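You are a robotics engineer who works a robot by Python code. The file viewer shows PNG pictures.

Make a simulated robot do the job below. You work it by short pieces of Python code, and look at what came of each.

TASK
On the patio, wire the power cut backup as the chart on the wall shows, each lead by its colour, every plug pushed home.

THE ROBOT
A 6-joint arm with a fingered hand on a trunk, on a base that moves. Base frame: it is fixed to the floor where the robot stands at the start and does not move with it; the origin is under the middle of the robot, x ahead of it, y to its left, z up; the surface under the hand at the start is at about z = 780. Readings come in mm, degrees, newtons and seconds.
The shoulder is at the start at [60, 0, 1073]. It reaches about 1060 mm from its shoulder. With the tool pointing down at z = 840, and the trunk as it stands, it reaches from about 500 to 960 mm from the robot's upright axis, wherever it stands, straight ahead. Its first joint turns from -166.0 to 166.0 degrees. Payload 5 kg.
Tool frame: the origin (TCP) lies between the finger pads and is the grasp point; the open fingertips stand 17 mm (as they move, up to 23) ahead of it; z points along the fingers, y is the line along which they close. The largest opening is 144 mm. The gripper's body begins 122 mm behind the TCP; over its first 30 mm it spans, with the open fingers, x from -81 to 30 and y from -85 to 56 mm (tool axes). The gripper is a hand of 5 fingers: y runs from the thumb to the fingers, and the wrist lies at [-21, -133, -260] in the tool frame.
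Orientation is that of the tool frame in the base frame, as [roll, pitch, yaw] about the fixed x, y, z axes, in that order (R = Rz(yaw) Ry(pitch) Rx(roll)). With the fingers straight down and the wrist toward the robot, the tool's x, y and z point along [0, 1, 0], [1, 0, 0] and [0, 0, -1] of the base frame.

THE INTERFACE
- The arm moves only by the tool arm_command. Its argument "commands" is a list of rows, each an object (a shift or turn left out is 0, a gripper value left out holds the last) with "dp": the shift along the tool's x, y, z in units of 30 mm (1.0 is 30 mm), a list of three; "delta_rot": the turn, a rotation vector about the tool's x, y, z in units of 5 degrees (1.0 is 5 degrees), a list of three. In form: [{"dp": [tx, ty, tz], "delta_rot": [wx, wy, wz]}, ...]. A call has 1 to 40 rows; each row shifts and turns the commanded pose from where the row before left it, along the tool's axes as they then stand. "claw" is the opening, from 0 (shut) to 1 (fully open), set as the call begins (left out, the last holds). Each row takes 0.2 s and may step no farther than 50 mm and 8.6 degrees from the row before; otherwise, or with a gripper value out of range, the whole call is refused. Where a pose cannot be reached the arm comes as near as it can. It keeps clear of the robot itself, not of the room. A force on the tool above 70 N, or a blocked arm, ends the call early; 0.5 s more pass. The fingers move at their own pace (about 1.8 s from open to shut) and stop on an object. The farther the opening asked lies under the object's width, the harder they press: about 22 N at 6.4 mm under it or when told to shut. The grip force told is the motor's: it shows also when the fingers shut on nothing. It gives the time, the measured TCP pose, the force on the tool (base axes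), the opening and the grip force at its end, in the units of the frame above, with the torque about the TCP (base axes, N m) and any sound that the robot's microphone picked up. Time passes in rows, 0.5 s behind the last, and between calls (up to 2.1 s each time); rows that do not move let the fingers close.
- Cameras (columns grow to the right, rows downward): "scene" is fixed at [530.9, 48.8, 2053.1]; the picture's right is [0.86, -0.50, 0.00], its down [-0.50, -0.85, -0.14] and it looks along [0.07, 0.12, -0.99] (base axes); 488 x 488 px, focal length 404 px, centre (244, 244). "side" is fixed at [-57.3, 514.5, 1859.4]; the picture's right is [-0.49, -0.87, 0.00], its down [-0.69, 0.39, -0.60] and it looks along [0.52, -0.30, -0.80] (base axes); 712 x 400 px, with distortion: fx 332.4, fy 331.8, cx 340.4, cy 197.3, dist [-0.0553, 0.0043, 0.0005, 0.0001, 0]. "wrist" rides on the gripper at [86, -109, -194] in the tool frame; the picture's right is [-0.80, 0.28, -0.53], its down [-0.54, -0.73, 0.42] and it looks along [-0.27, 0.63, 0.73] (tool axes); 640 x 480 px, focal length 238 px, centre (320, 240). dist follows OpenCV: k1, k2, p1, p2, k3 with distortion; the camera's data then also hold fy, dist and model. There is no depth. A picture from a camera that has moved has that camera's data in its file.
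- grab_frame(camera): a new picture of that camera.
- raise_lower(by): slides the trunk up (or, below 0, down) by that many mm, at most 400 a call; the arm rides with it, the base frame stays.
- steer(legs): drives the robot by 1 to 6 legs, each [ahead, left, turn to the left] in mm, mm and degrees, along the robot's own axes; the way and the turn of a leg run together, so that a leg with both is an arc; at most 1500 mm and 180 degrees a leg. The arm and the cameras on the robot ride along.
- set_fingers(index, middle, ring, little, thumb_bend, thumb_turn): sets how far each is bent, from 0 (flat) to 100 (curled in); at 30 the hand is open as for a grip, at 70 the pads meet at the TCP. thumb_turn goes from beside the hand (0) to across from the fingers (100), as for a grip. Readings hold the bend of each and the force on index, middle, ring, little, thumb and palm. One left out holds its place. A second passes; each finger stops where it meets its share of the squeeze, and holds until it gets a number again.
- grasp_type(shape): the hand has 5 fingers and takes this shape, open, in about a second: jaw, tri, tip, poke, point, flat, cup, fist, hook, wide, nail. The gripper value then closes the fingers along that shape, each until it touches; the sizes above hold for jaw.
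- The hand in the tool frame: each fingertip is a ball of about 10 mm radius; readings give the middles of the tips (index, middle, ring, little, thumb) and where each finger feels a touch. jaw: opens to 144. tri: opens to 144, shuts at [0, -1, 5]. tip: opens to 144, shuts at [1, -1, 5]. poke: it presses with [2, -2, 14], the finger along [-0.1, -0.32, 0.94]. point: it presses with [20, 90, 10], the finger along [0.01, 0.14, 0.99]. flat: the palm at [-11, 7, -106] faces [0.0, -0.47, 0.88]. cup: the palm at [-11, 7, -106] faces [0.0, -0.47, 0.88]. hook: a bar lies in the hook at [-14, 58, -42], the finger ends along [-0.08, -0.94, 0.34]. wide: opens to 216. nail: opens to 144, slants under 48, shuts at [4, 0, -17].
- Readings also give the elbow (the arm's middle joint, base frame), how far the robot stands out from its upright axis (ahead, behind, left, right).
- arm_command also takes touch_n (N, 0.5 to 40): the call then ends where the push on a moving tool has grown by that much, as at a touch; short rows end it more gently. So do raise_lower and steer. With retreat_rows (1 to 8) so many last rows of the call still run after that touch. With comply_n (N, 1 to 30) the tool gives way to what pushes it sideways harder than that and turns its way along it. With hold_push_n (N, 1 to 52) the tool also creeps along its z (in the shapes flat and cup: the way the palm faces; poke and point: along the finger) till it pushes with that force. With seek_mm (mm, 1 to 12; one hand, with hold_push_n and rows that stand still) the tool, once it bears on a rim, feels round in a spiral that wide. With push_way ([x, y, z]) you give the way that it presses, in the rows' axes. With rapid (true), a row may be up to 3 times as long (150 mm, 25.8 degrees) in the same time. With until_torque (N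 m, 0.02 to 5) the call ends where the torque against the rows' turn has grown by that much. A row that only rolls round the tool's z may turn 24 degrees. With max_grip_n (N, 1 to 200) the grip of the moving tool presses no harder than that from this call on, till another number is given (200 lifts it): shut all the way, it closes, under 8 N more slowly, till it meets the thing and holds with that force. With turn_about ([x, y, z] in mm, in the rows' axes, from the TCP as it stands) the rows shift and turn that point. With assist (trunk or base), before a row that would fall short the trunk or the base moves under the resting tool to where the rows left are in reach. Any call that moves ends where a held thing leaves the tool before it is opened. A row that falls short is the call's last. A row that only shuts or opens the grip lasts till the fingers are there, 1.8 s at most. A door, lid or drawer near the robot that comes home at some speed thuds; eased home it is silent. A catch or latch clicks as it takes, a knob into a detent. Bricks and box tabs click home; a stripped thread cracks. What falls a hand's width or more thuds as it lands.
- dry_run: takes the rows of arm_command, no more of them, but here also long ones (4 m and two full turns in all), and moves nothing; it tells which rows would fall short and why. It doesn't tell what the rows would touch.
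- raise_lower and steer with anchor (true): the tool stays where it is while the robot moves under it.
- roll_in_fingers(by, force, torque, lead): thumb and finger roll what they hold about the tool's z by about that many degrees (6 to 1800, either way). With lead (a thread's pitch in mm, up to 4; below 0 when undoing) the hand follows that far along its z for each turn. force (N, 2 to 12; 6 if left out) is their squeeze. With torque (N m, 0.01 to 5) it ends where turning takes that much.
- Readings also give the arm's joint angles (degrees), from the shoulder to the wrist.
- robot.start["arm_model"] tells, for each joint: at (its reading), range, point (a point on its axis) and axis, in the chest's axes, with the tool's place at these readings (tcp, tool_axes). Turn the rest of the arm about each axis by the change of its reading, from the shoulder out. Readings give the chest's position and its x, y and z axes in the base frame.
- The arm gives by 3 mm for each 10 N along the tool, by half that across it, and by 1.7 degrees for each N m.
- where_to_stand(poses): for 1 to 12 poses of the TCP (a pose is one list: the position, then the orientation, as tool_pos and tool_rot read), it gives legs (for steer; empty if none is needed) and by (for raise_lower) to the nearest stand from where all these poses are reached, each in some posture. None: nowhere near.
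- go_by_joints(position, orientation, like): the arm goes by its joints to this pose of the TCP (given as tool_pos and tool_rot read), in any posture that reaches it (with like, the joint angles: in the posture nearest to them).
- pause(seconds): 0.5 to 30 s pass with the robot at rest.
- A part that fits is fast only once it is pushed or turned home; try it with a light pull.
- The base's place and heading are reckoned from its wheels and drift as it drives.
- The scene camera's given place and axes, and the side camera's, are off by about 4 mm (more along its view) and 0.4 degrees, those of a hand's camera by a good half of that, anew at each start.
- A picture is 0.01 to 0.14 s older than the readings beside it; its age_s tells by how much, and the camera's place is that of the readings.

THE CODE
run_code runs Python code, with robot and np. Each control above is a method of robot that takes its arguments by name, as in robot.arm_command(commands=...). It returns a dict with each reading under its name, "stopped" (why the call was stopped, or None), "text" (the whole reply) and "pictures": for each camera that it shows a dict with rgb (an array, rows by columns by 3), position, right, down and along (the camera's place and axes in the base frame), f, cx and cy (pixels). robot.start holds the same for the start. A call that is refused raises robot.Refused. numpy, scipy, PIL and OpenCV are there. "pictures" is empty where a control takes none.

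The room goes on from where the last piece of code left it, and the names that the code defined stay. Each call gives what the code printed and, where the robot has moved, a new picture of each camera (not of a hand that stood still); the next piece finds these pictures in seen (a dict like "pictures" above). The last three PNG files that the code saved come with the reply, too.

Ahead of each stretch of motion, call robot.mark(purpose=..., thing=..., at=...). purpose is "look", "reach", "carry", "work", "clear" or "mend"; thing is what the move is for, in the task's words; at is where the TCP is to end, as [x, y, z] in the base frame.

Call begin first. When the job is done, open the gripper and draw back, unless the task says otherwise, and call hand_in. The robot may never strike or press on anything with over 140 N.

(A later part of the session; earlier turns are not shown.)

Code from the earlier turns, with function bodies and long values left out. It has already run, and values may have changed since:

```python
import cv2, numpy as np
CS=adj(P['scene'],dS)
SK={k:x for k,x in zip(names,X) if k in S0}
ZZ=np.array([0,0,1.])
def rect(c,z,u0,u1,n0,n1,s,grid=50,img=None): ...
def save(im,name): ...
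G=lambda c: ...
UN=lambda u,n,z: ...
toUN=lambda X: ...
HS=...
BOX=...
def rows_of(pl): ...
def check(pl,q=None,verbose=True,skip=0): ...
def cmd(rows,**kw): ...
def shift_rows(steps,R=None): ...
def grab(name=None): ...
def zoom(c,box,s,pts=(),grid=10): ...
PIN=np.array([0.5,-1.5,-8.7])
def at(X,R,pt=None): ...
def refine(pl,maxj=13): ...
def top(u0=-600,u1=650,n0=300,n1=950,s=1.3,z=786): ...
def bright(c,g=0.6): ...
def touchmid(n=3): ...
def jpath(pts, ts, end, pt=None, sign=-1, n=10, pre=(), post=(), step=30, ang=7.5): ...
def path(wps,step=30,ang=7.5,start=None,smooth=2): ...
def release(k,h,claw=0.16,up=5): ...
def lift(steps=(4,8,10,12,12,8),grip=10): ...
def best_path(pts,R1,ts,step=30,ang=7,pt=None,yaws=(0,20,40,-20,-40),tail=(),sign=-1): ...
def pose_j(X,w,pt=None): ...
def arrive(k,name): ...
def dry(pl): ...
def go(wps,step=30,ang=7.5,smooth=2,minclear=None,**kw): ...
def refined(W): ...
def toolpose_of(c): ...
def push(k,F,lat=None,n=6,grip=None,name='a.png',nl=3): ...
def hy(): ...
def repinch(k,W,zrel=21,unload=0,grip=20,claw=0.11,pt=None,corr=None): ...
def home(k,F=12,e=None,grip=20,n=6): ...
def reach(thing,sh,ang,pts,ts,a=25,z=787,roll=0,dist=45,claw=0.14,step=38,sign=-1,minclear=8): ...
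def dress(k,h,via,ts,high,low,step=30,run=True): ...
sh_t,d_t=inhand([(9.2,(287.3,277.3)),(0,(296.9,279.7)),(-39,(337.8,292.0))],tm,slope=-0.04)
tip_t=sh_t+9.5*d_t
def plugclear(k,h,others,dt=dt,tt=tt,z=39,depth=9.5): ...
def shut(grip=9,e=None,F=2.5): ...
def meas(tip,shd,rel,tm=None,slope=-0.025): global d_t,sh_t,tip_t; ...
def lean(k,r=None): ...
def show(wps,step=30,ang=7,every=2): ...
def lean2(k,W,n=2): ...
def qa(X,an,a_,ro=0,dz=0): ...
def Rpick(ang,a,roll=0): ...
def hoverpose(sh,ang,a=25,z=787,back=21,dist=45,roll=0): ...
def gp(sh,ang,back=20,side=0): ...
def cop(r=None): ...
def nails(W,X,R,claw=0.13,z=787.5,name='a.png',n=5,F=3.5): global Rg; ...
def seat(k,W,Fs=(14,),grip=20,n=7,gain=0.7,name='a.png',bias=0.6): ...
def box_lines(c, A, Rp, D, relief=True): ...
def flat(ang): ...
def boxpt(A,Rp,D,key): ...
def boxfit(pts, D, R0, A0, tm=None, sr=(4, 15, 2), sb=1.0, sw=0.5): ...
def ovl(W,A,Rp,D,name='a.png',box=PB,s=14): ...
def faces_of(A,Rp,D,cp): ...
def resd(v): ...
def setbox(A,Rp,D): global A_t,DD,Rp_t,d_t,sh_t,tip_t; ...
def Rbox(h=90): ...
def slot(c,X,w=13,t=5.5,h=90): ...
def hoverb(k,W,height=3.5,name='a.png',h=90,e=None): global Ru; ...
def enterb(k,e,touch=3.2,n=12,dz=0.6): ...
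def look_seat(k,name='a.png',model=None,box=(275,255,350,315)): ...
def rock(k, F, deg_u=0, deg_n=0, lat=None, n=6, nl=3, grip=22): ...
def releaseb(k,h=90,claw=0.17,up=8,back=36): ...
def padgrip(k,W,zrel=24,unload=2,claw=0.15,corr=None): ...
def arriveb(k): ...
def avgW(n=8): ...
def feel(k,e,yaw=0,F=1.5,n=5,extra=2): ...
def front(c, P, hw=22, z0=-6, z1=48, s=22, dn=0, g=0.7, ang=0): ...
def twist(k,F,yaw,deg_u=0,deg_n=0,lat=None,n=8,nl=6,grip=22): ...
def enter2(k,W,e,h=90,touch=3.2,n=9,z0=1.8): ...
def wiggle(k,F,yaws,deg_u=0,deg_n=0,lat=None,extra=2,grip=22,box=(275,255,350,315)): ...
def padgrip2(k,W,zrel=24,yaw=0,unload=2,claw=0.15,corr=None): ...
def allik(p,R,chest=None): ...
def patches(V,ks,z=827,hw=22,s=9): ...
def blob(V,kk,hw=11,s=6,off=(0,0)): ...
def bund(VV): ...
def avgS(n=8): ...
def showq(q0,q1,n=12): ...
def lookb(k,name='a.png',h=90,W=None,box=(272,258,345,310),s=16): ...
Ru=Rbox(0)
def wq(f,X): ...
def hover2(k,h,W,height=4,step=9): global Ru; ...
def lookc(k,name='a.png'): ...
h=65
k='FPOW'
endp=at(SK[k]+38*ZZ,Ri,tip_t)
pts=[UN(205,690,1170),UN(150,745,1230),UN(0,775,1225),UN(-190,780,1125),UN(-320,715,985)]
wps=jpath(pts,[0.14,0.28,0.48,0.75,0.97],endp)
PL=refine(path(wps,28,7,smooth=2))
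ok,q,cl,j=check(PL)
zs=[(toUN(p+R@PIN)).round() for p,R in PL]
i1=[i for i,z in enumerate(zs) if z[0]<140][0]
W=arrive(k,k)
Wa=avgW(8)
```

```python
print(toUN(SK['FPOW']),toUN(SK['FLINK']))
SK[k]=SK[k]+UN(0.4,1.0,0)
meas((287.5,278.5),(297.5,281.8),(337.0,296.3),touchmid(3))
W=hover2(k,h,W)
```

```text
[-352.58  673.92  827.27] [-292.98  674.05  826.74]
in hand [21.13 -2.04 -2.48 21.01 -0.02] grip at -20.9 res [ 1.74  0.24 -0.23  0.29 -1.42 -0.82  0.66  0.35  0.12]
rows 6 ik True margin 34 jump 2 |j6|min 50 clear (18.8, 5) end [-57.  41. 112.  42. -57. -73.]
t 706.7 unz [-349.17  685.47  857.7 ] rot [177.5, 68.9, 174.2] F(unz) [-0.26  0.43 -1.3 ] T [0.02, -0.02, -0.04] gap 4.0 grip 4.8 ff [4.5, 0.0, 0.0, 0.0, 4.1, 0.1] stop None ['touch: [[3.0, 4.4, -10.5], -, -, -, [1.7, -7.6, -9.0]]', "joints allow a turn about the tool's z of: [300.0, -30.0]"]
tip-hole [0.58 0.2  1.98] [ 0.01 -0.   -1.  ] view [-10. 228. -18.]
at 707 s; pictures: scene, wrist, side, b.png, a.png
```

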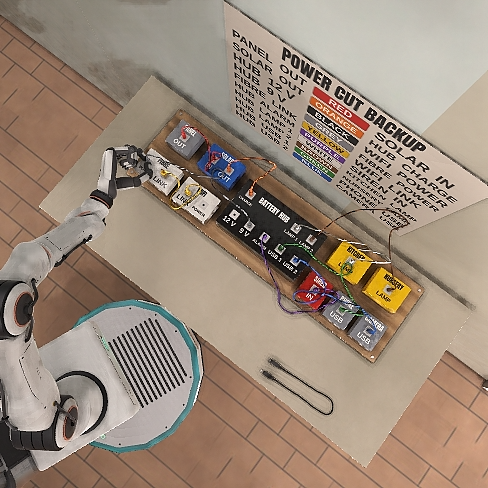

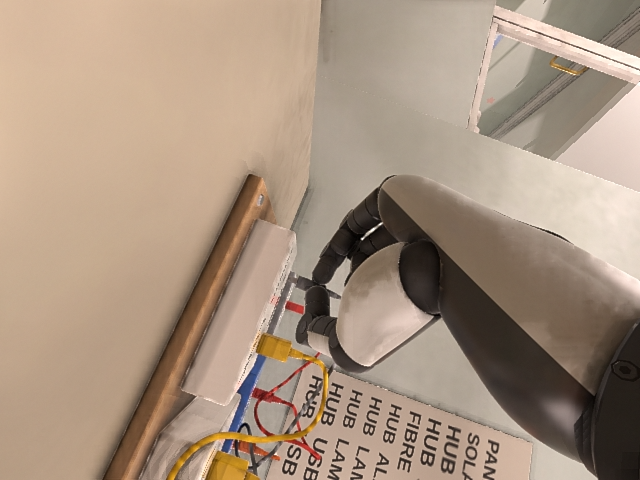

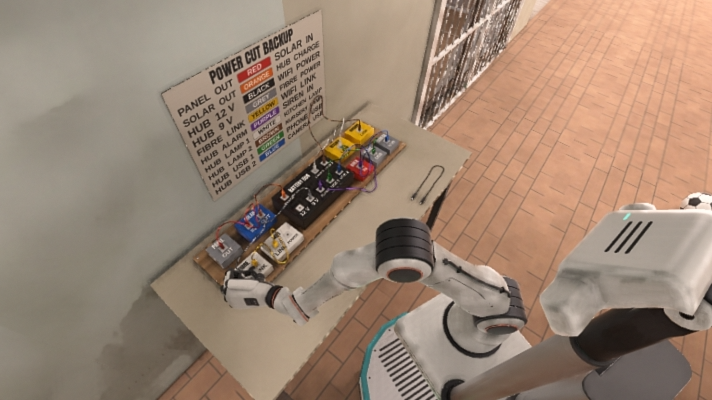

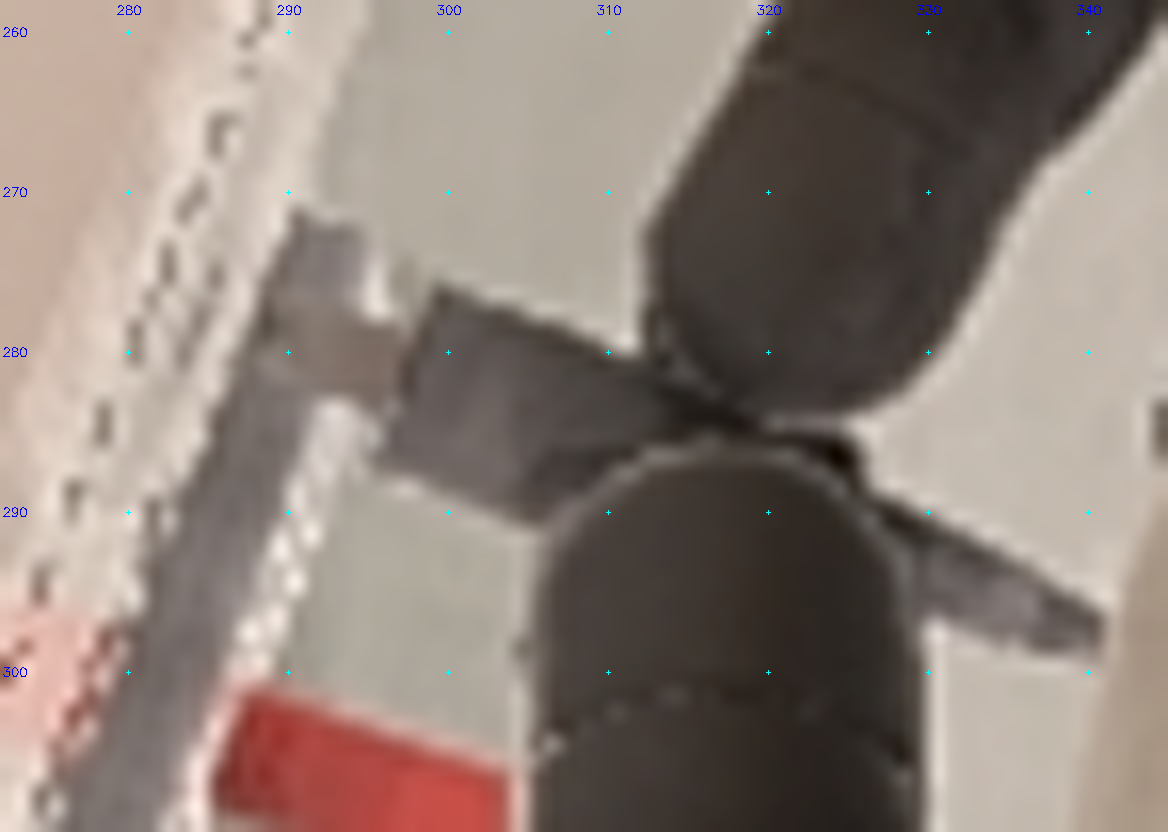

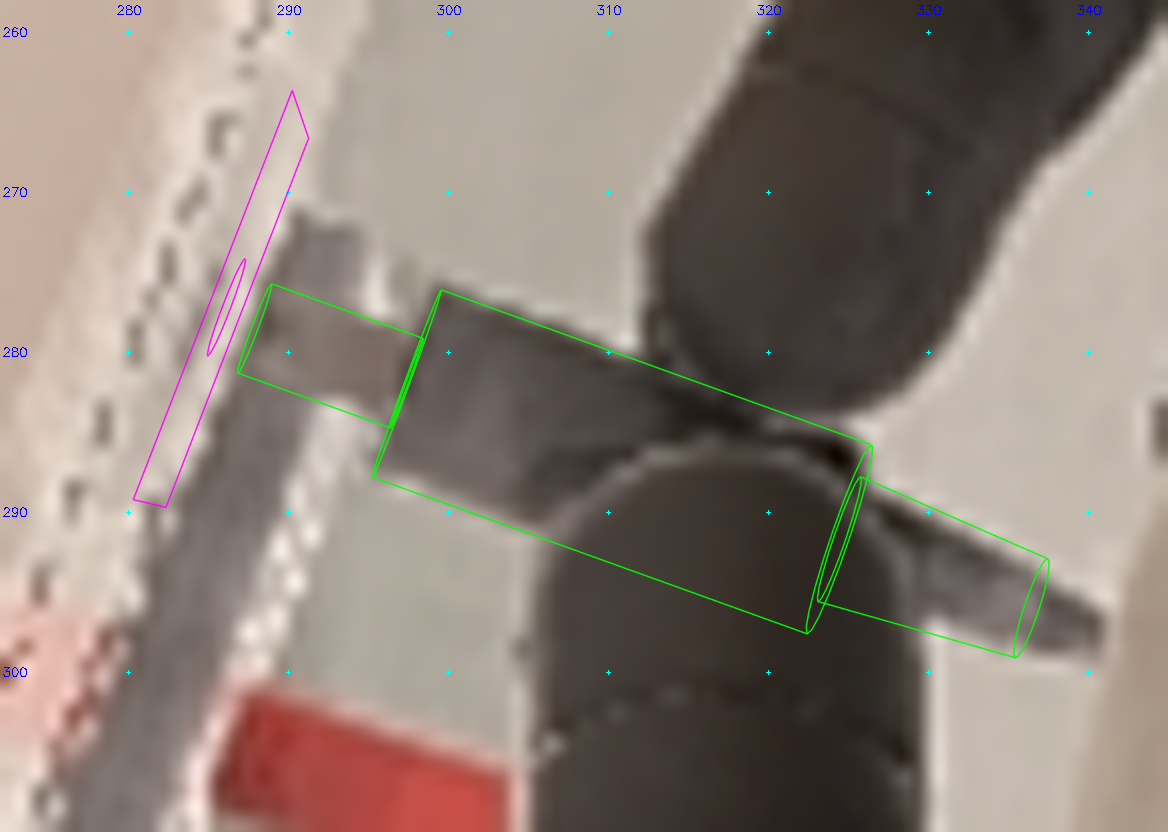

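```python
robot.mark(purpose='work',thing='push grey plug home in FIBRE POWER',at=at(SK[k]-9.5*ZZ,Ru,tip_t)[0].round().tolist())
e=UN(0.4,0.2,0)
cmd(shift_rows([e/2-1.0*ZZ]*2+[-1.0*ZZ]*9),touch_n=2.8); W=lookc(k)
```

```text
t 709.0 unz [-349.48  683.87  853.  ] rot [177.5, 68.9, 174.2] F(unz) [ 0.39  0.71 -0.1 ] T [0.02, 0.01, 0.02] gap 3.7 grip 8.1 ff [6.6, 0.0, 0.0, 0.0, 7.0, 0.1] stop stopped in row 9: the force on the tool changed by as much as was asked; the commanded pose now lies on the row's line, as far along as the tool got ['touch: [[2.4, 4.0, -10.5], -, -, -, [0.9, -6.9, -8.2]]', "joints allow a turn about the tool's z of: [300.0, -30.0]", "stopped in row 9: the force on the tool changed by as much as was asked; the commanded pose now lies on the row's line, as far along as the tool got"]
tip-hole [ 0.85 -0.84 -3.14] [ 0.01 -0.   -1.  ] view [-10. 229. -13.]
at 709 s; pictures: scene, wrist, side, b.png, a.png
```

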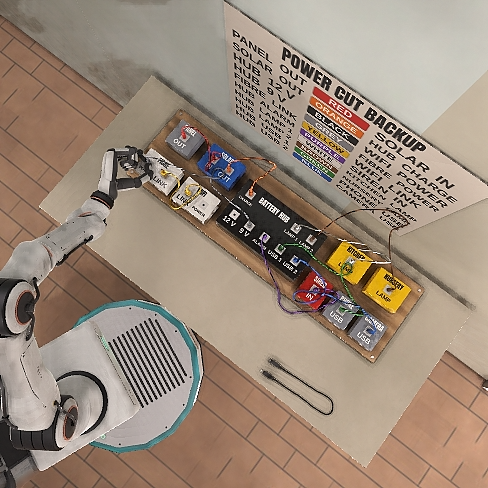

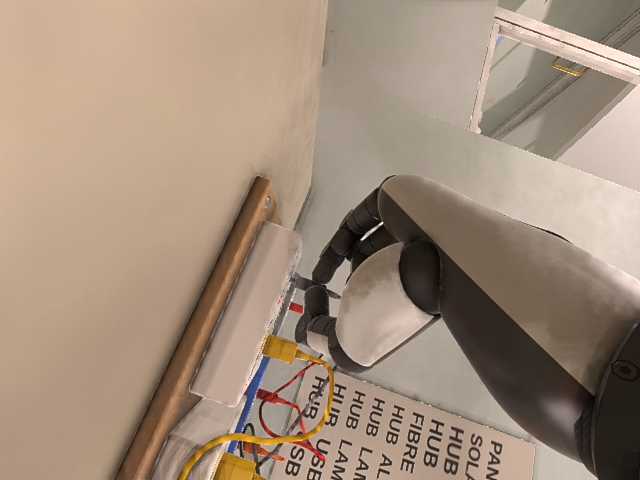

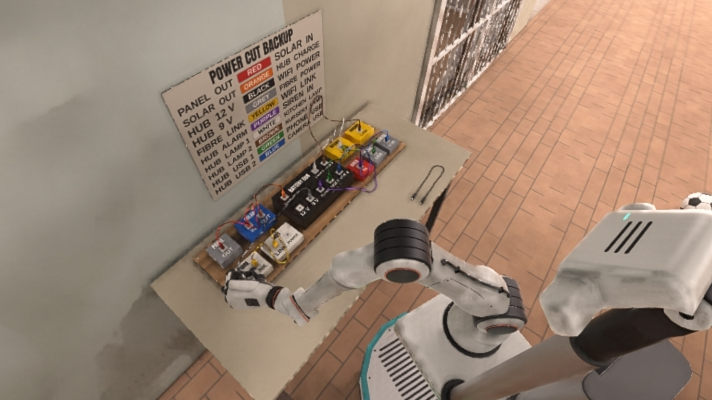

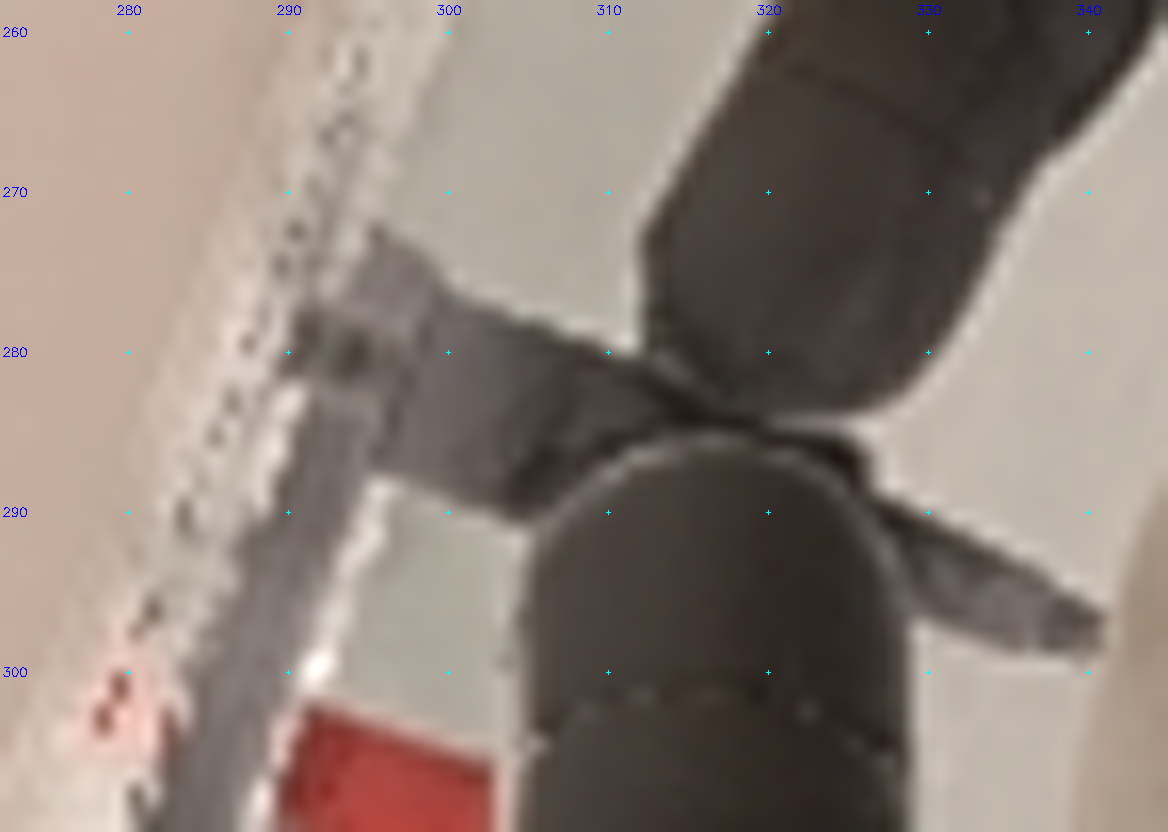

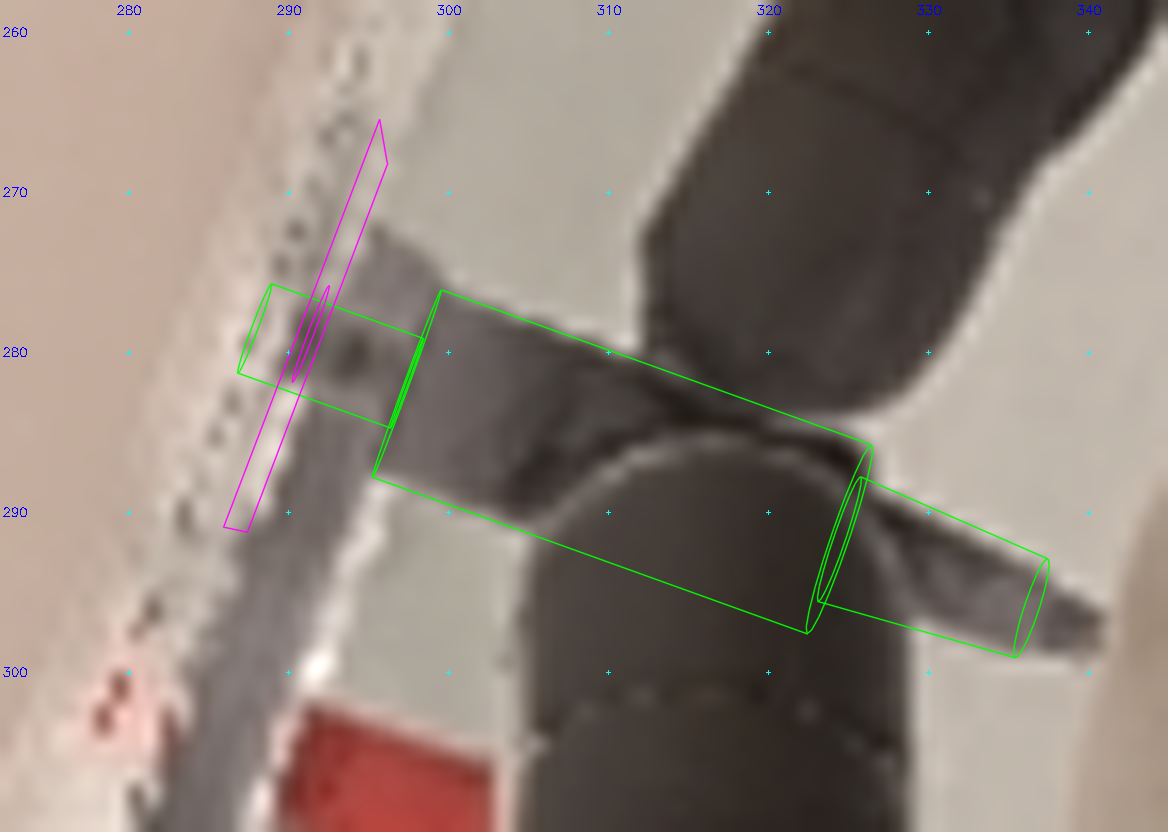

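```python
W=push(k,6,None,n=5,nl=2,grip=15); print(lean2(k,W))
```

```text
t 710.3 unz [-350.53  686.12  850.7 ] rot [177.2, 69.1, 174.0] F(unz) [ 0.32 -0.02  5.6 ] T [0.01, 0.1, 0.0] gap 3.4 grip 15.7 ff [13.5, 0.0, 0.0, 0.0, 11.7, 0.0] stop None ['mean force: [-0.17, -0.02, 3.21]', 'touch: [[1.5, 3.7, -8.5], -, -, -, [0.6, -7.0, -8.3]]', "joints allow a turn about the tool's z of: [300.0, -30.0]"]
tip [-0.44  1.45 -5.62] F along h,y [ 0.12 -0.29] mean [-0.17 -0.03] 
[-0.14  2.48 24.64]
at 710 s; pictures: scene, wrist, side, a.png
```

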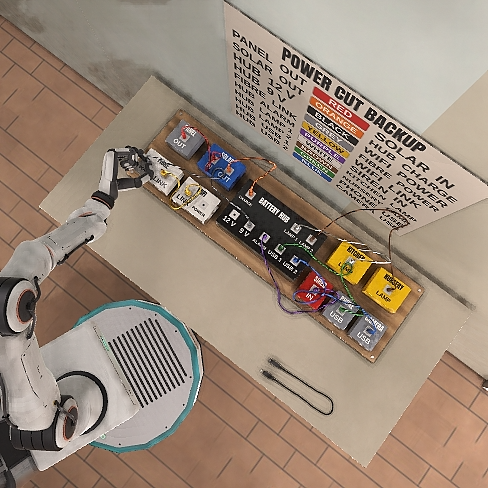

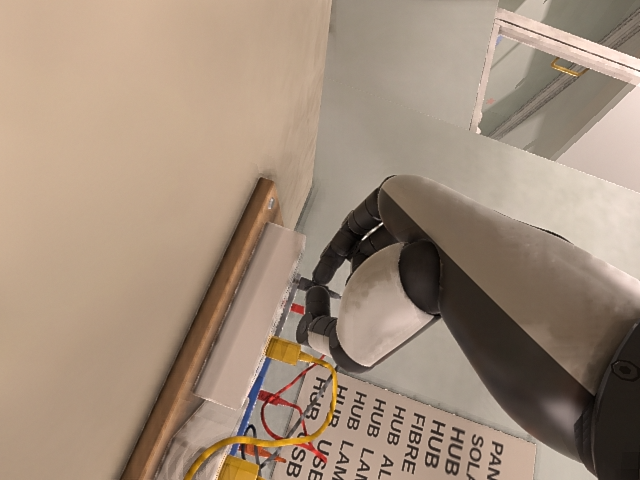

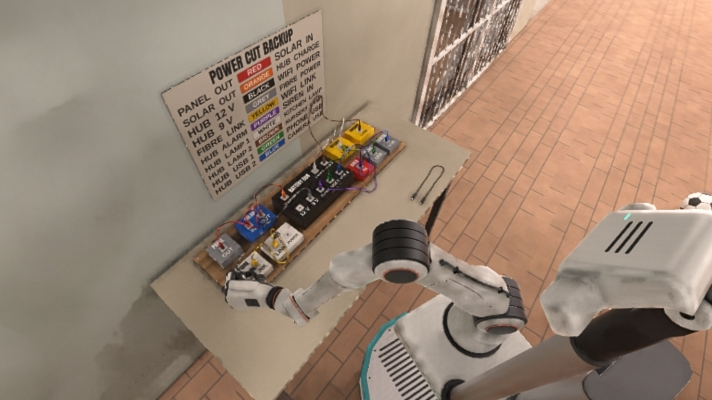

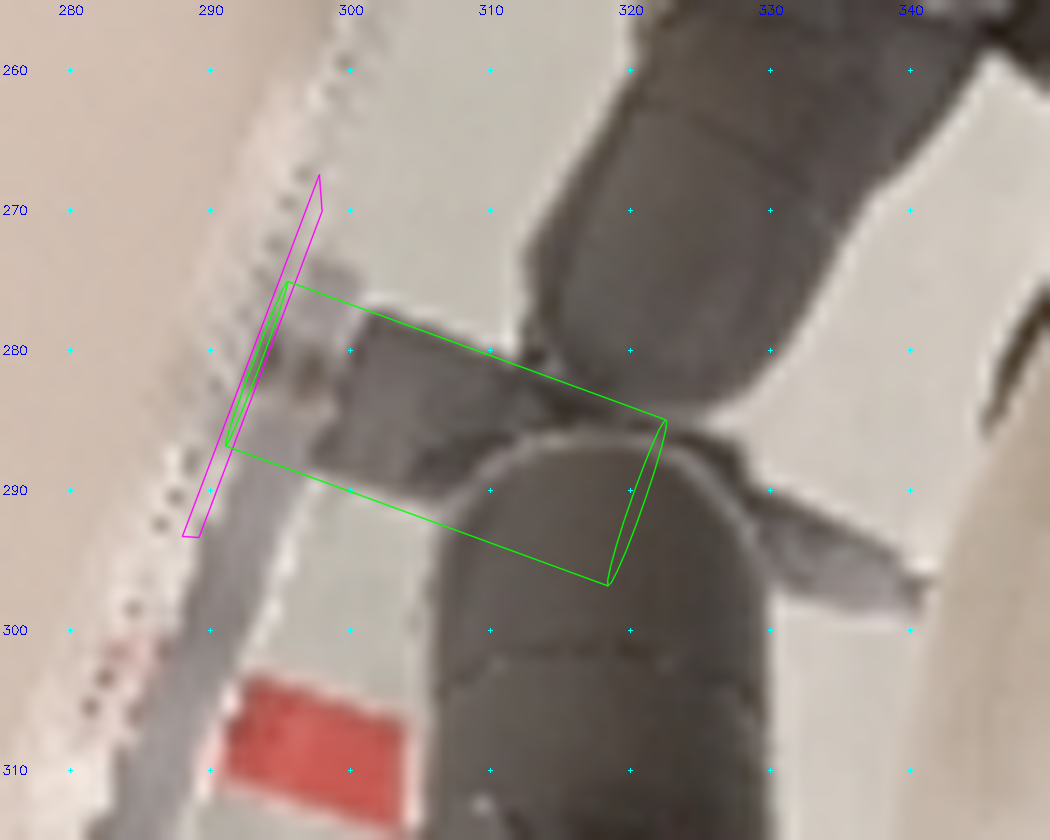

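```python
W=seat(k,W,Fs=(14,),grip=22,n=7,gain=0.5)
```

```text
lean [-0.14  2.48 24.64] lat [ 0.09 -1.2  -0.  ]
t 711.9 unz [-350.02  684.41  842.8 ] rot [176.6, 69.3, 173.5] F(unz) [-0.93 -1.25 12.6 ] T [-0.01, 0.11, -0.03] gap 1.4 grip 21.9 ff [22.3, 0.0, 0.0, 0.0, 20.6, 0.1] stop None ['mean force: [-0.12, 0.02, 9.22]', 'touch: [[1.2, 4.2, -9.2], -, -, -, [0.6, -6.1, -8.5]]', "joints allow a turn about the tool's z of: [300.0, -30.0]", 'heard: snap']
tip [ -0.89  -0.45 -13.44] F along h,y [-1.52  0.31] mean [-0.12  0.01] SNAP
lean [-0.64  0.93 17.1 ] snap True
at 712 s; pictures: scene, wrist, side, a.png
```

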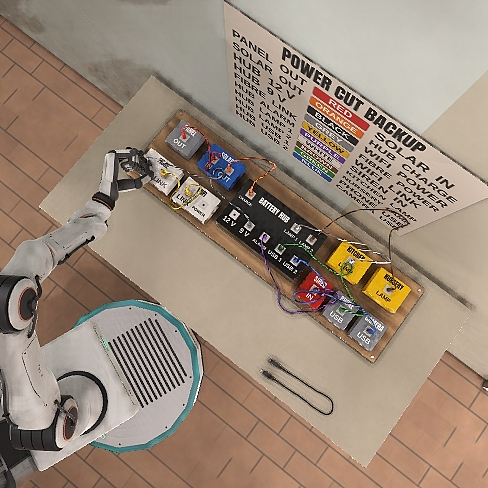

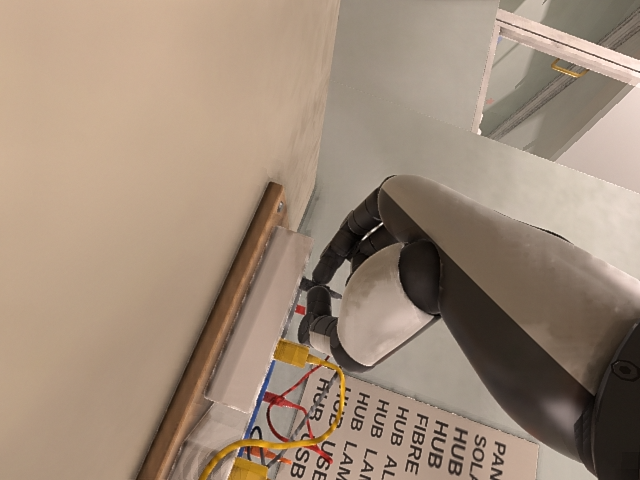

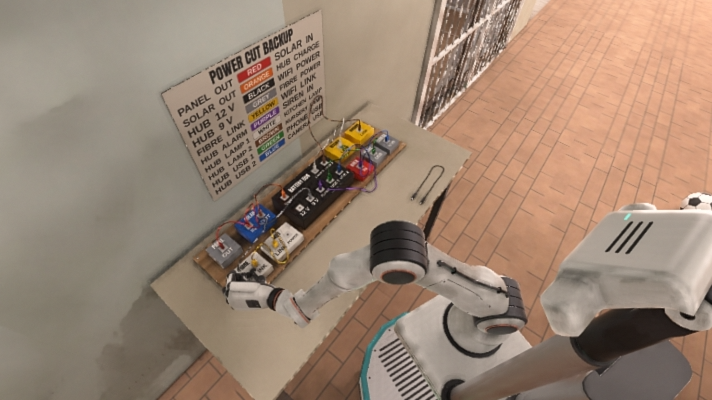

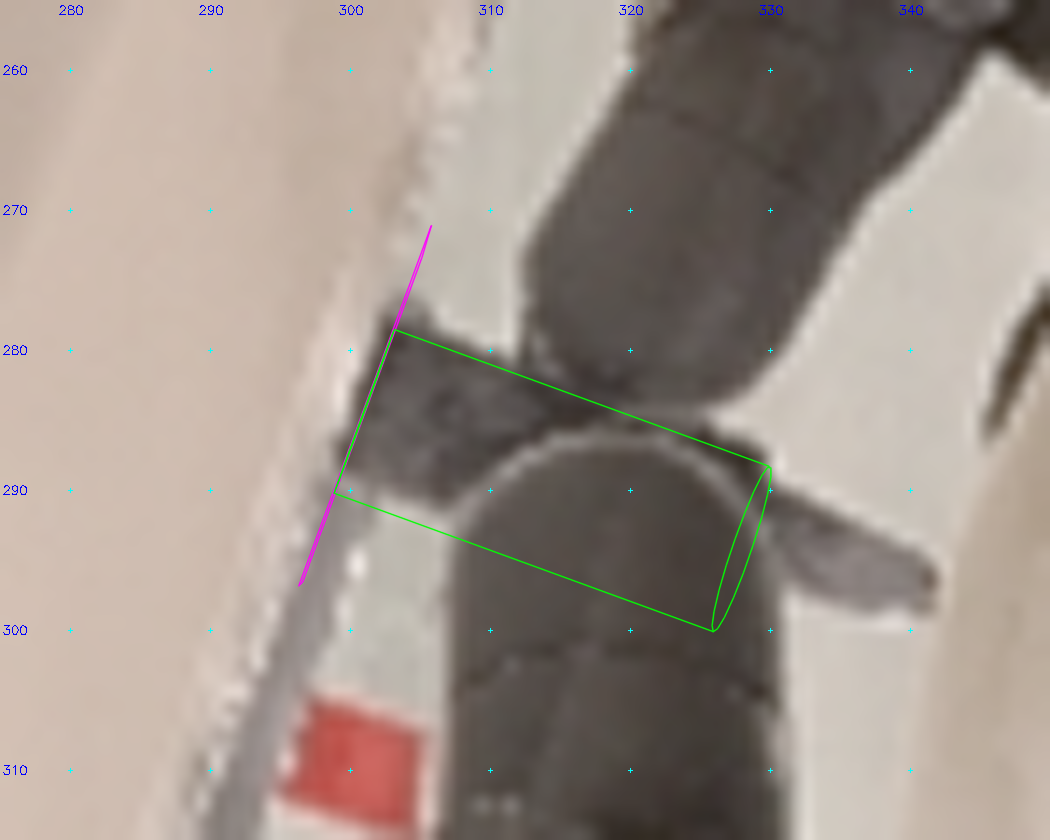

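```python
W=release(k,h,0.14,up=10)
Sa=avgS(10); save(rect(CS,786,270,600,350,480,4.5,img=Sa,grid=10),'b.png')
```

```text
t 714.6 unz [-363.74  650.15  864.9 ] rot [176.5, 69.1, 173.1] F(unz) [-0.06  0.67 -0.3 ] T [0.03, -0.05, 0.0] gap 21.0 grip 0.1 ff [0.1, 0.0, 0.0, 0.1, 0.0, 0.0] stop None ["joints allow a turn about the tool's z of: [300.0, -30.0]"]
at 715 s; pictures: scene, wrist, side, a.png, b.png
```

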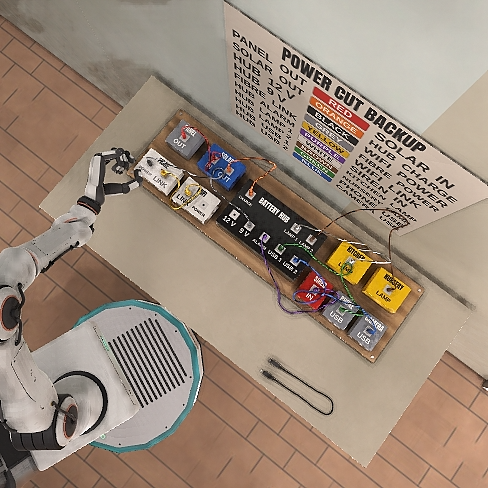

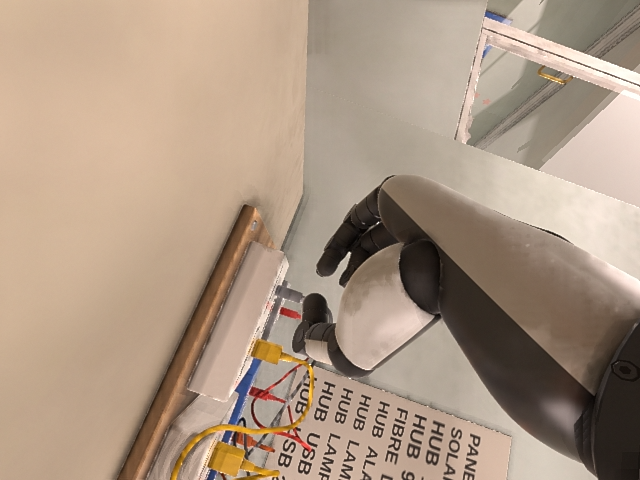

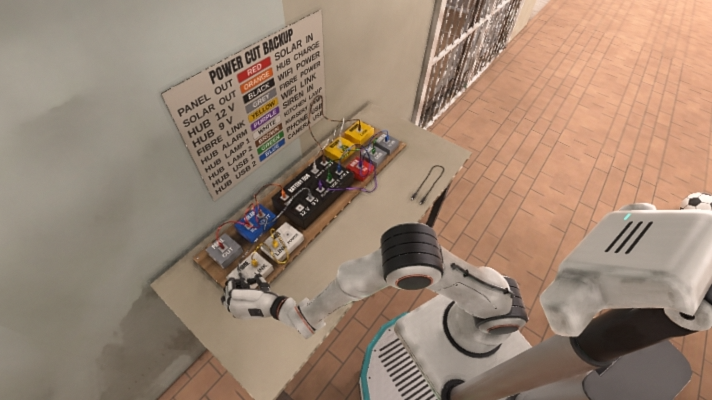

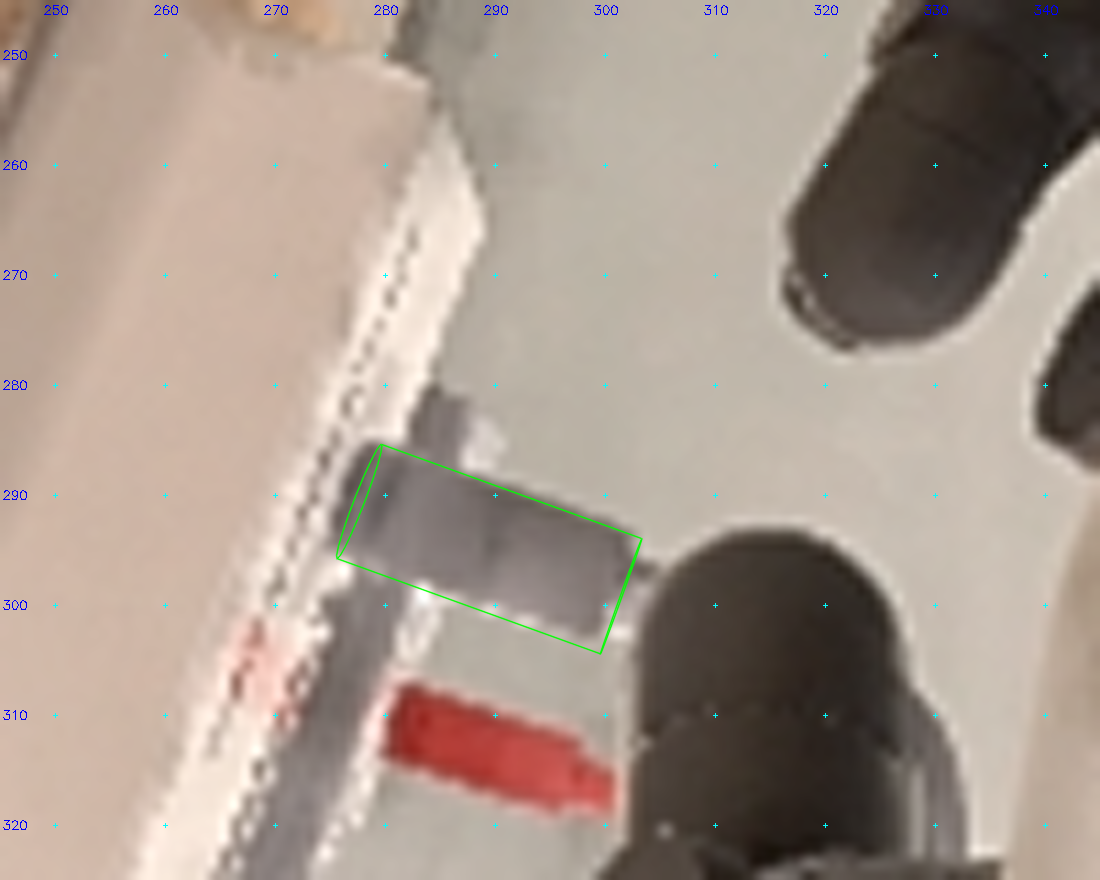

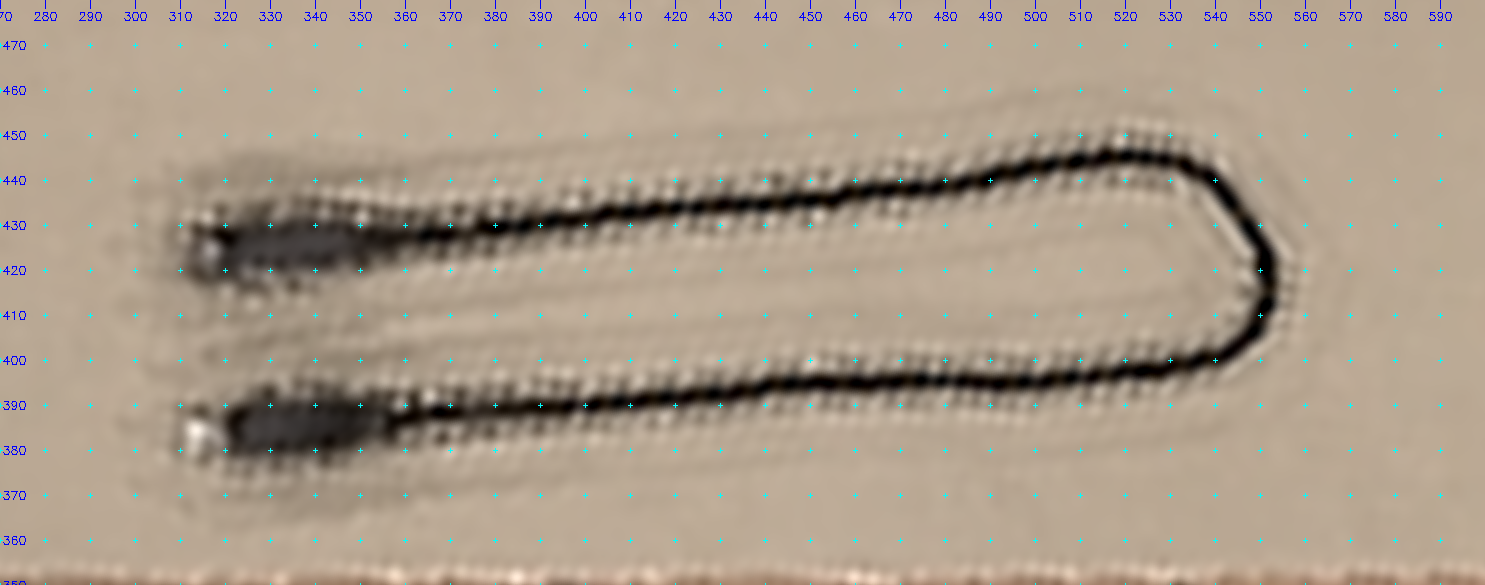

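```python
print(BOX)
print(toUN(SK['12V']),toUN(SK['WPOW']),toUN(SK['WLINK']),toUN(SK['9V']))
for hh in (45,55,65,75,85,95): print('12V',hh,plugclear('12V',hh,['9V','WPOW','WLINK','CHARGE'] if 'CHARGE' in SK else ['9V','WPOW','WLINK'],d_t,tip_t))
for hh in (70,80,85,90,95,100,105,110,120): print('WPOW',hh,plugclear('WPOW',hh,['12V','WLINK','FLINK'],d_t,tip_t))
print(HS.round())
save(top(-450,150,500,900,2.5,z=840),'a.png')
Sa=dict(G('side')); Sa['rgb']=np.mean([G('side')['rgb'] for i in range(10)],0).astype(np.uint8); save(zoom(Sa,(215,170,335,290),10),'b.png')
```

```text
[(-570, 740, 350, 925, 780), (-418, 568, 606, 888, 795), (-71, 227, 653, 823, 858), (-380, -112, 765, 856, 834), (-395, -110, 622, 718, 828), (250, 530, 622, 718, 828), (265, 522, 760, 856, 834), (np.float64(-44.541296962843674), np.float64(-32.541296962843674), np.float64(777.6701955188079), np.float64(789.6701955188079), np.float64(895.8993599463714)), (np.float64(-149.26948352336137), np.float64(-137.26948352336137), np.float64(802.1322476072478), np.float64(814.1322476072478), np.float64(871.2320056108075)), (np.float64(-44.541296962843674), np.float64(-32.541296962843674), np.float64(777.6701955188079), np.float64(789.6701955188079), np.float64(895.8993599463714)), (np.float64(-209.2387956672696), np.float64(-197.2387956672696), np.float64(802.4486986738779), np.float64(814.4486986738779), np.float64(871.2656378587888)), (np.float64(-328.87611268637585), np.float64(-316.87611268637585), np.float64(802.7748910935472), np.float64(814.7748910935472), np.float64(871.5575014866461)), (np.float64(128.62552949909923), np.float64(140.62552949909923), np.float64(778.231063421444), np.float64(790.231063421444), np.float64(895.9285617868319)), (np.float64(320.78715346930306), np.float64(332.78715346930306),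 np.float64(802.9535036568637), np.float64(814.9535036568637), np.float64(871.2469689716834)), (np.float64(70.45653904379364), np.float64(82.45653904379364), np.float64(698.074571064204), np.float64(710.074571064204), np.float64(896.1963392891755)), (np.float64(460.7291271489944), np.float64(472.7291271489944), np.float64(802.7135668485689), np.float64(814.7135668485689), np.float64(871.1448553457753)), (np.float64(185.60172842522547), np.float64(197.60172842522547), np.float64(778.3273047572906), np.float64(790.3273047572906), np.float64(895.9814189282873)), (np.float64(285.2788695699393), np.float64(297.2788695699393), np.float64(668.4836369003662), np.float64(680.4836369003662), np.float64(865.6402493939945)), (np.float64(385.8820503564329), np.float64(397.8820503564329), np.float64(668.4069146614884), np.float64(680.4069146614884), np.float64(865.5847186438959)), (np.float64(128.57828125661945), np.float64(140.57828125661945), np.float64(698.2660196081081), np.float64(710.2660196081081), np.float64(895.9940648412389)), (np.float64(485.6547363811447), np.float64(497.6547363811447), np.float64(667.9168130470166), np.float64(679.9168130470166), np.float64(865.9378638462525)), (np.float64(185.5758083479355), np.float64(197.5758083479355), np.float64(698.2139965504101), np.float64(710.2139965504101), np.float64(896.0007931697542)), (np.float64(-203.46995386261568), np.float64(-191.46995386261568), np.float64(667.1900066450842), np.float64(679.1900066450842), np.float64(865.867950348018)), (np.float64(-298.9763866433244), np.float64(-286.9763866433244), np.float64(668.0528266950532), np.float64(680.0528266950532), np.float64(865.7434087534364)), (np.float64(14.107785096747662), np.float64(26.107785096747662), np.float64(697.4040725041159), np.float64(709.4040725041159), np.float64(895.9519317258919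)), (np.float64(-358.17701457221176), np.float64(-346.17701457221176), np.float64(668.920246294094), np.float64(680.920246294094), np.float64(866.2680269614704))]
[-36.88 703.53 856.94] [-138.32  673.92  826.9 ] [-198.27  673.99  826.87] [ 20.11 703.4  856.95]
12V 45 ([('9V', 37, 5), ('WPOW', 15, 4), ('WLINK', 58, 4), ('CHARGE', 55, 11)], ([-29.0, 34.0, 121.0, 32.0, -59.0, -67.0], 26), (10.1, 1))
12V 55 ([('9V', 29, 5), ('WPOW', 19, 3), ('WLINK', 69, 4), ('CHARGE', 62, 11)], ([-23.0, 33.0, 123.0, 12.0, -59.0, -58.0], 24), (10.1, 1))
12V 65 ([('9V', 20, 5), ('WPOW', 22, 3), ('WLINK', 77, 3), ('CHARGE', 67, 0)], ([-17.0, 34.0, 123.0, -8.0, -61.0, -50.0], 24), (10.1, 1))
12V 75 ([('9V', 12, 5), ('WPOW', 31, 3), ('WLINK', 85, 3), ('CHARGE', 70, 0)], ([-11.0, 35.0, 120.0, -26.0, -64.0, -41.0], 27), (9.7, 5))
12V 85 ([('9V', 3, 5), ('WPOW', 42, 3), ('WLINK', 96, 3), ('CHARGE', 72, 0)], ([-6.0, 37.0, 115.0, -41.0, -68.0, -33.0], 32), (0.9, 5))
12V 95 ([('9V', -6, 5), ('WPOW', 47, 2), ('WLINK', 101, 9), ('CHARGE', 72, 1)], ([-3.0, 40.0, 109.0, -54.0, -74.0, -24.0], 38), (-7.9, 5))
WPOW 70 ([('12V', 67, 5), ('WLINK', -5, 9), ('FLINK', 79, 3)], ([-28.0, 36.0, 126.0, 3.0, -67.0, -53.0], 21), (-5.8, 2))
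WPOW 80 ([('12V', 58, 5), ('WLINK', -5, 9), ('FLINK', 85, 9)], ([-21.0, 37.0, 124.0, -16.0, -68.0, -46.0], 23), (-5.5, 9))
WPOW 85 ([('12V', 54, 5), ('WLINK', -2, 9), ('FLINK', 86, 9)], ([-18.0, 38.0, 123.0, -24.0, -69.0, -43.0], 24), (-4.3, 9))
WPOW 90 ([('12V', 50, 5), ('WLINK', 2, 9), ('FLINK', 88, 9)], ([-16.0, 39.0, 120.0, -32.0, -71.0, -39.0], 27), (-0.9, 9))
WPOW 95 ([('12V', 47, 5), ('WLINK', 6, 9), ('FLINK', 90, 9)], ([-14.0, 40.0, 118.0, -40.0, -72.0, -36.0], 29), (3.2, 9))
WPOW 100 ([('12V', 44, 5), ('WLINK', 10, 9), ('FLINK', 93, 9)], ([-12.0, 41.0, 115.0, -47.0, -75.0, -32.0], 32), (3.8, 5))
WPOW 105 ([('12V', 41, 5), ('WLINK', 15, 9), ('FLINK', 96, 9)], ([-10.0, 43.0, 111.0, -54.0, -77.0, -28.0], 36), (3.4, 5))
WPOW 110 ([('12V', 38, 5), ('WLINK', 19, 9), ('FLINK', 99, 9)], ([-9.0, 44.0, 107.0, -59.0, -80.0, -24.0], 40), (3.1, 6))
WPOW 120 ([('12V', 36, 5), ('WLINK', 28, 9), ('FLINK', 107, 9)], ([-7.0, 49.0, 98.0, -68.0, -88.0, -16.0], 49), (-7.7, 6))
[[   4.   14.  -17.   10.]
 [   3.  -15.  -18.   11.]
 [   8.   40.  -35.   12.]
 [  14.   45.  -70.   14.]
 [  15.   30. -100.   20.]
 [   0.  -50.  -27.   13.]
 [   5.  -50.  -80.   24.]
 [   5.  -35. -120.   28.]
 [ -14.   15.  -28.   11.]
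 [ -14.   50.  -32.   11.]
 [ -38.   12.  -36.   11.]
 [ -38.   48.  -34.   11.]
 [ -62.   45.  -56.   10.]
 [ -62.    5.  -56.   10.]
 [ -62.   30.  -95.   20.]
 [ -55.  -10. -130.   27.]
 [ -21.  -55. -160.   42.]
 [ -21.  -91. -204.   45.]
 [ -21. -133. -260.   60.]
 [  88. -112. -200.   24.]
 [  50. -100. -200.   15.]]
at 715 s; pictures: a.png, b.png
```

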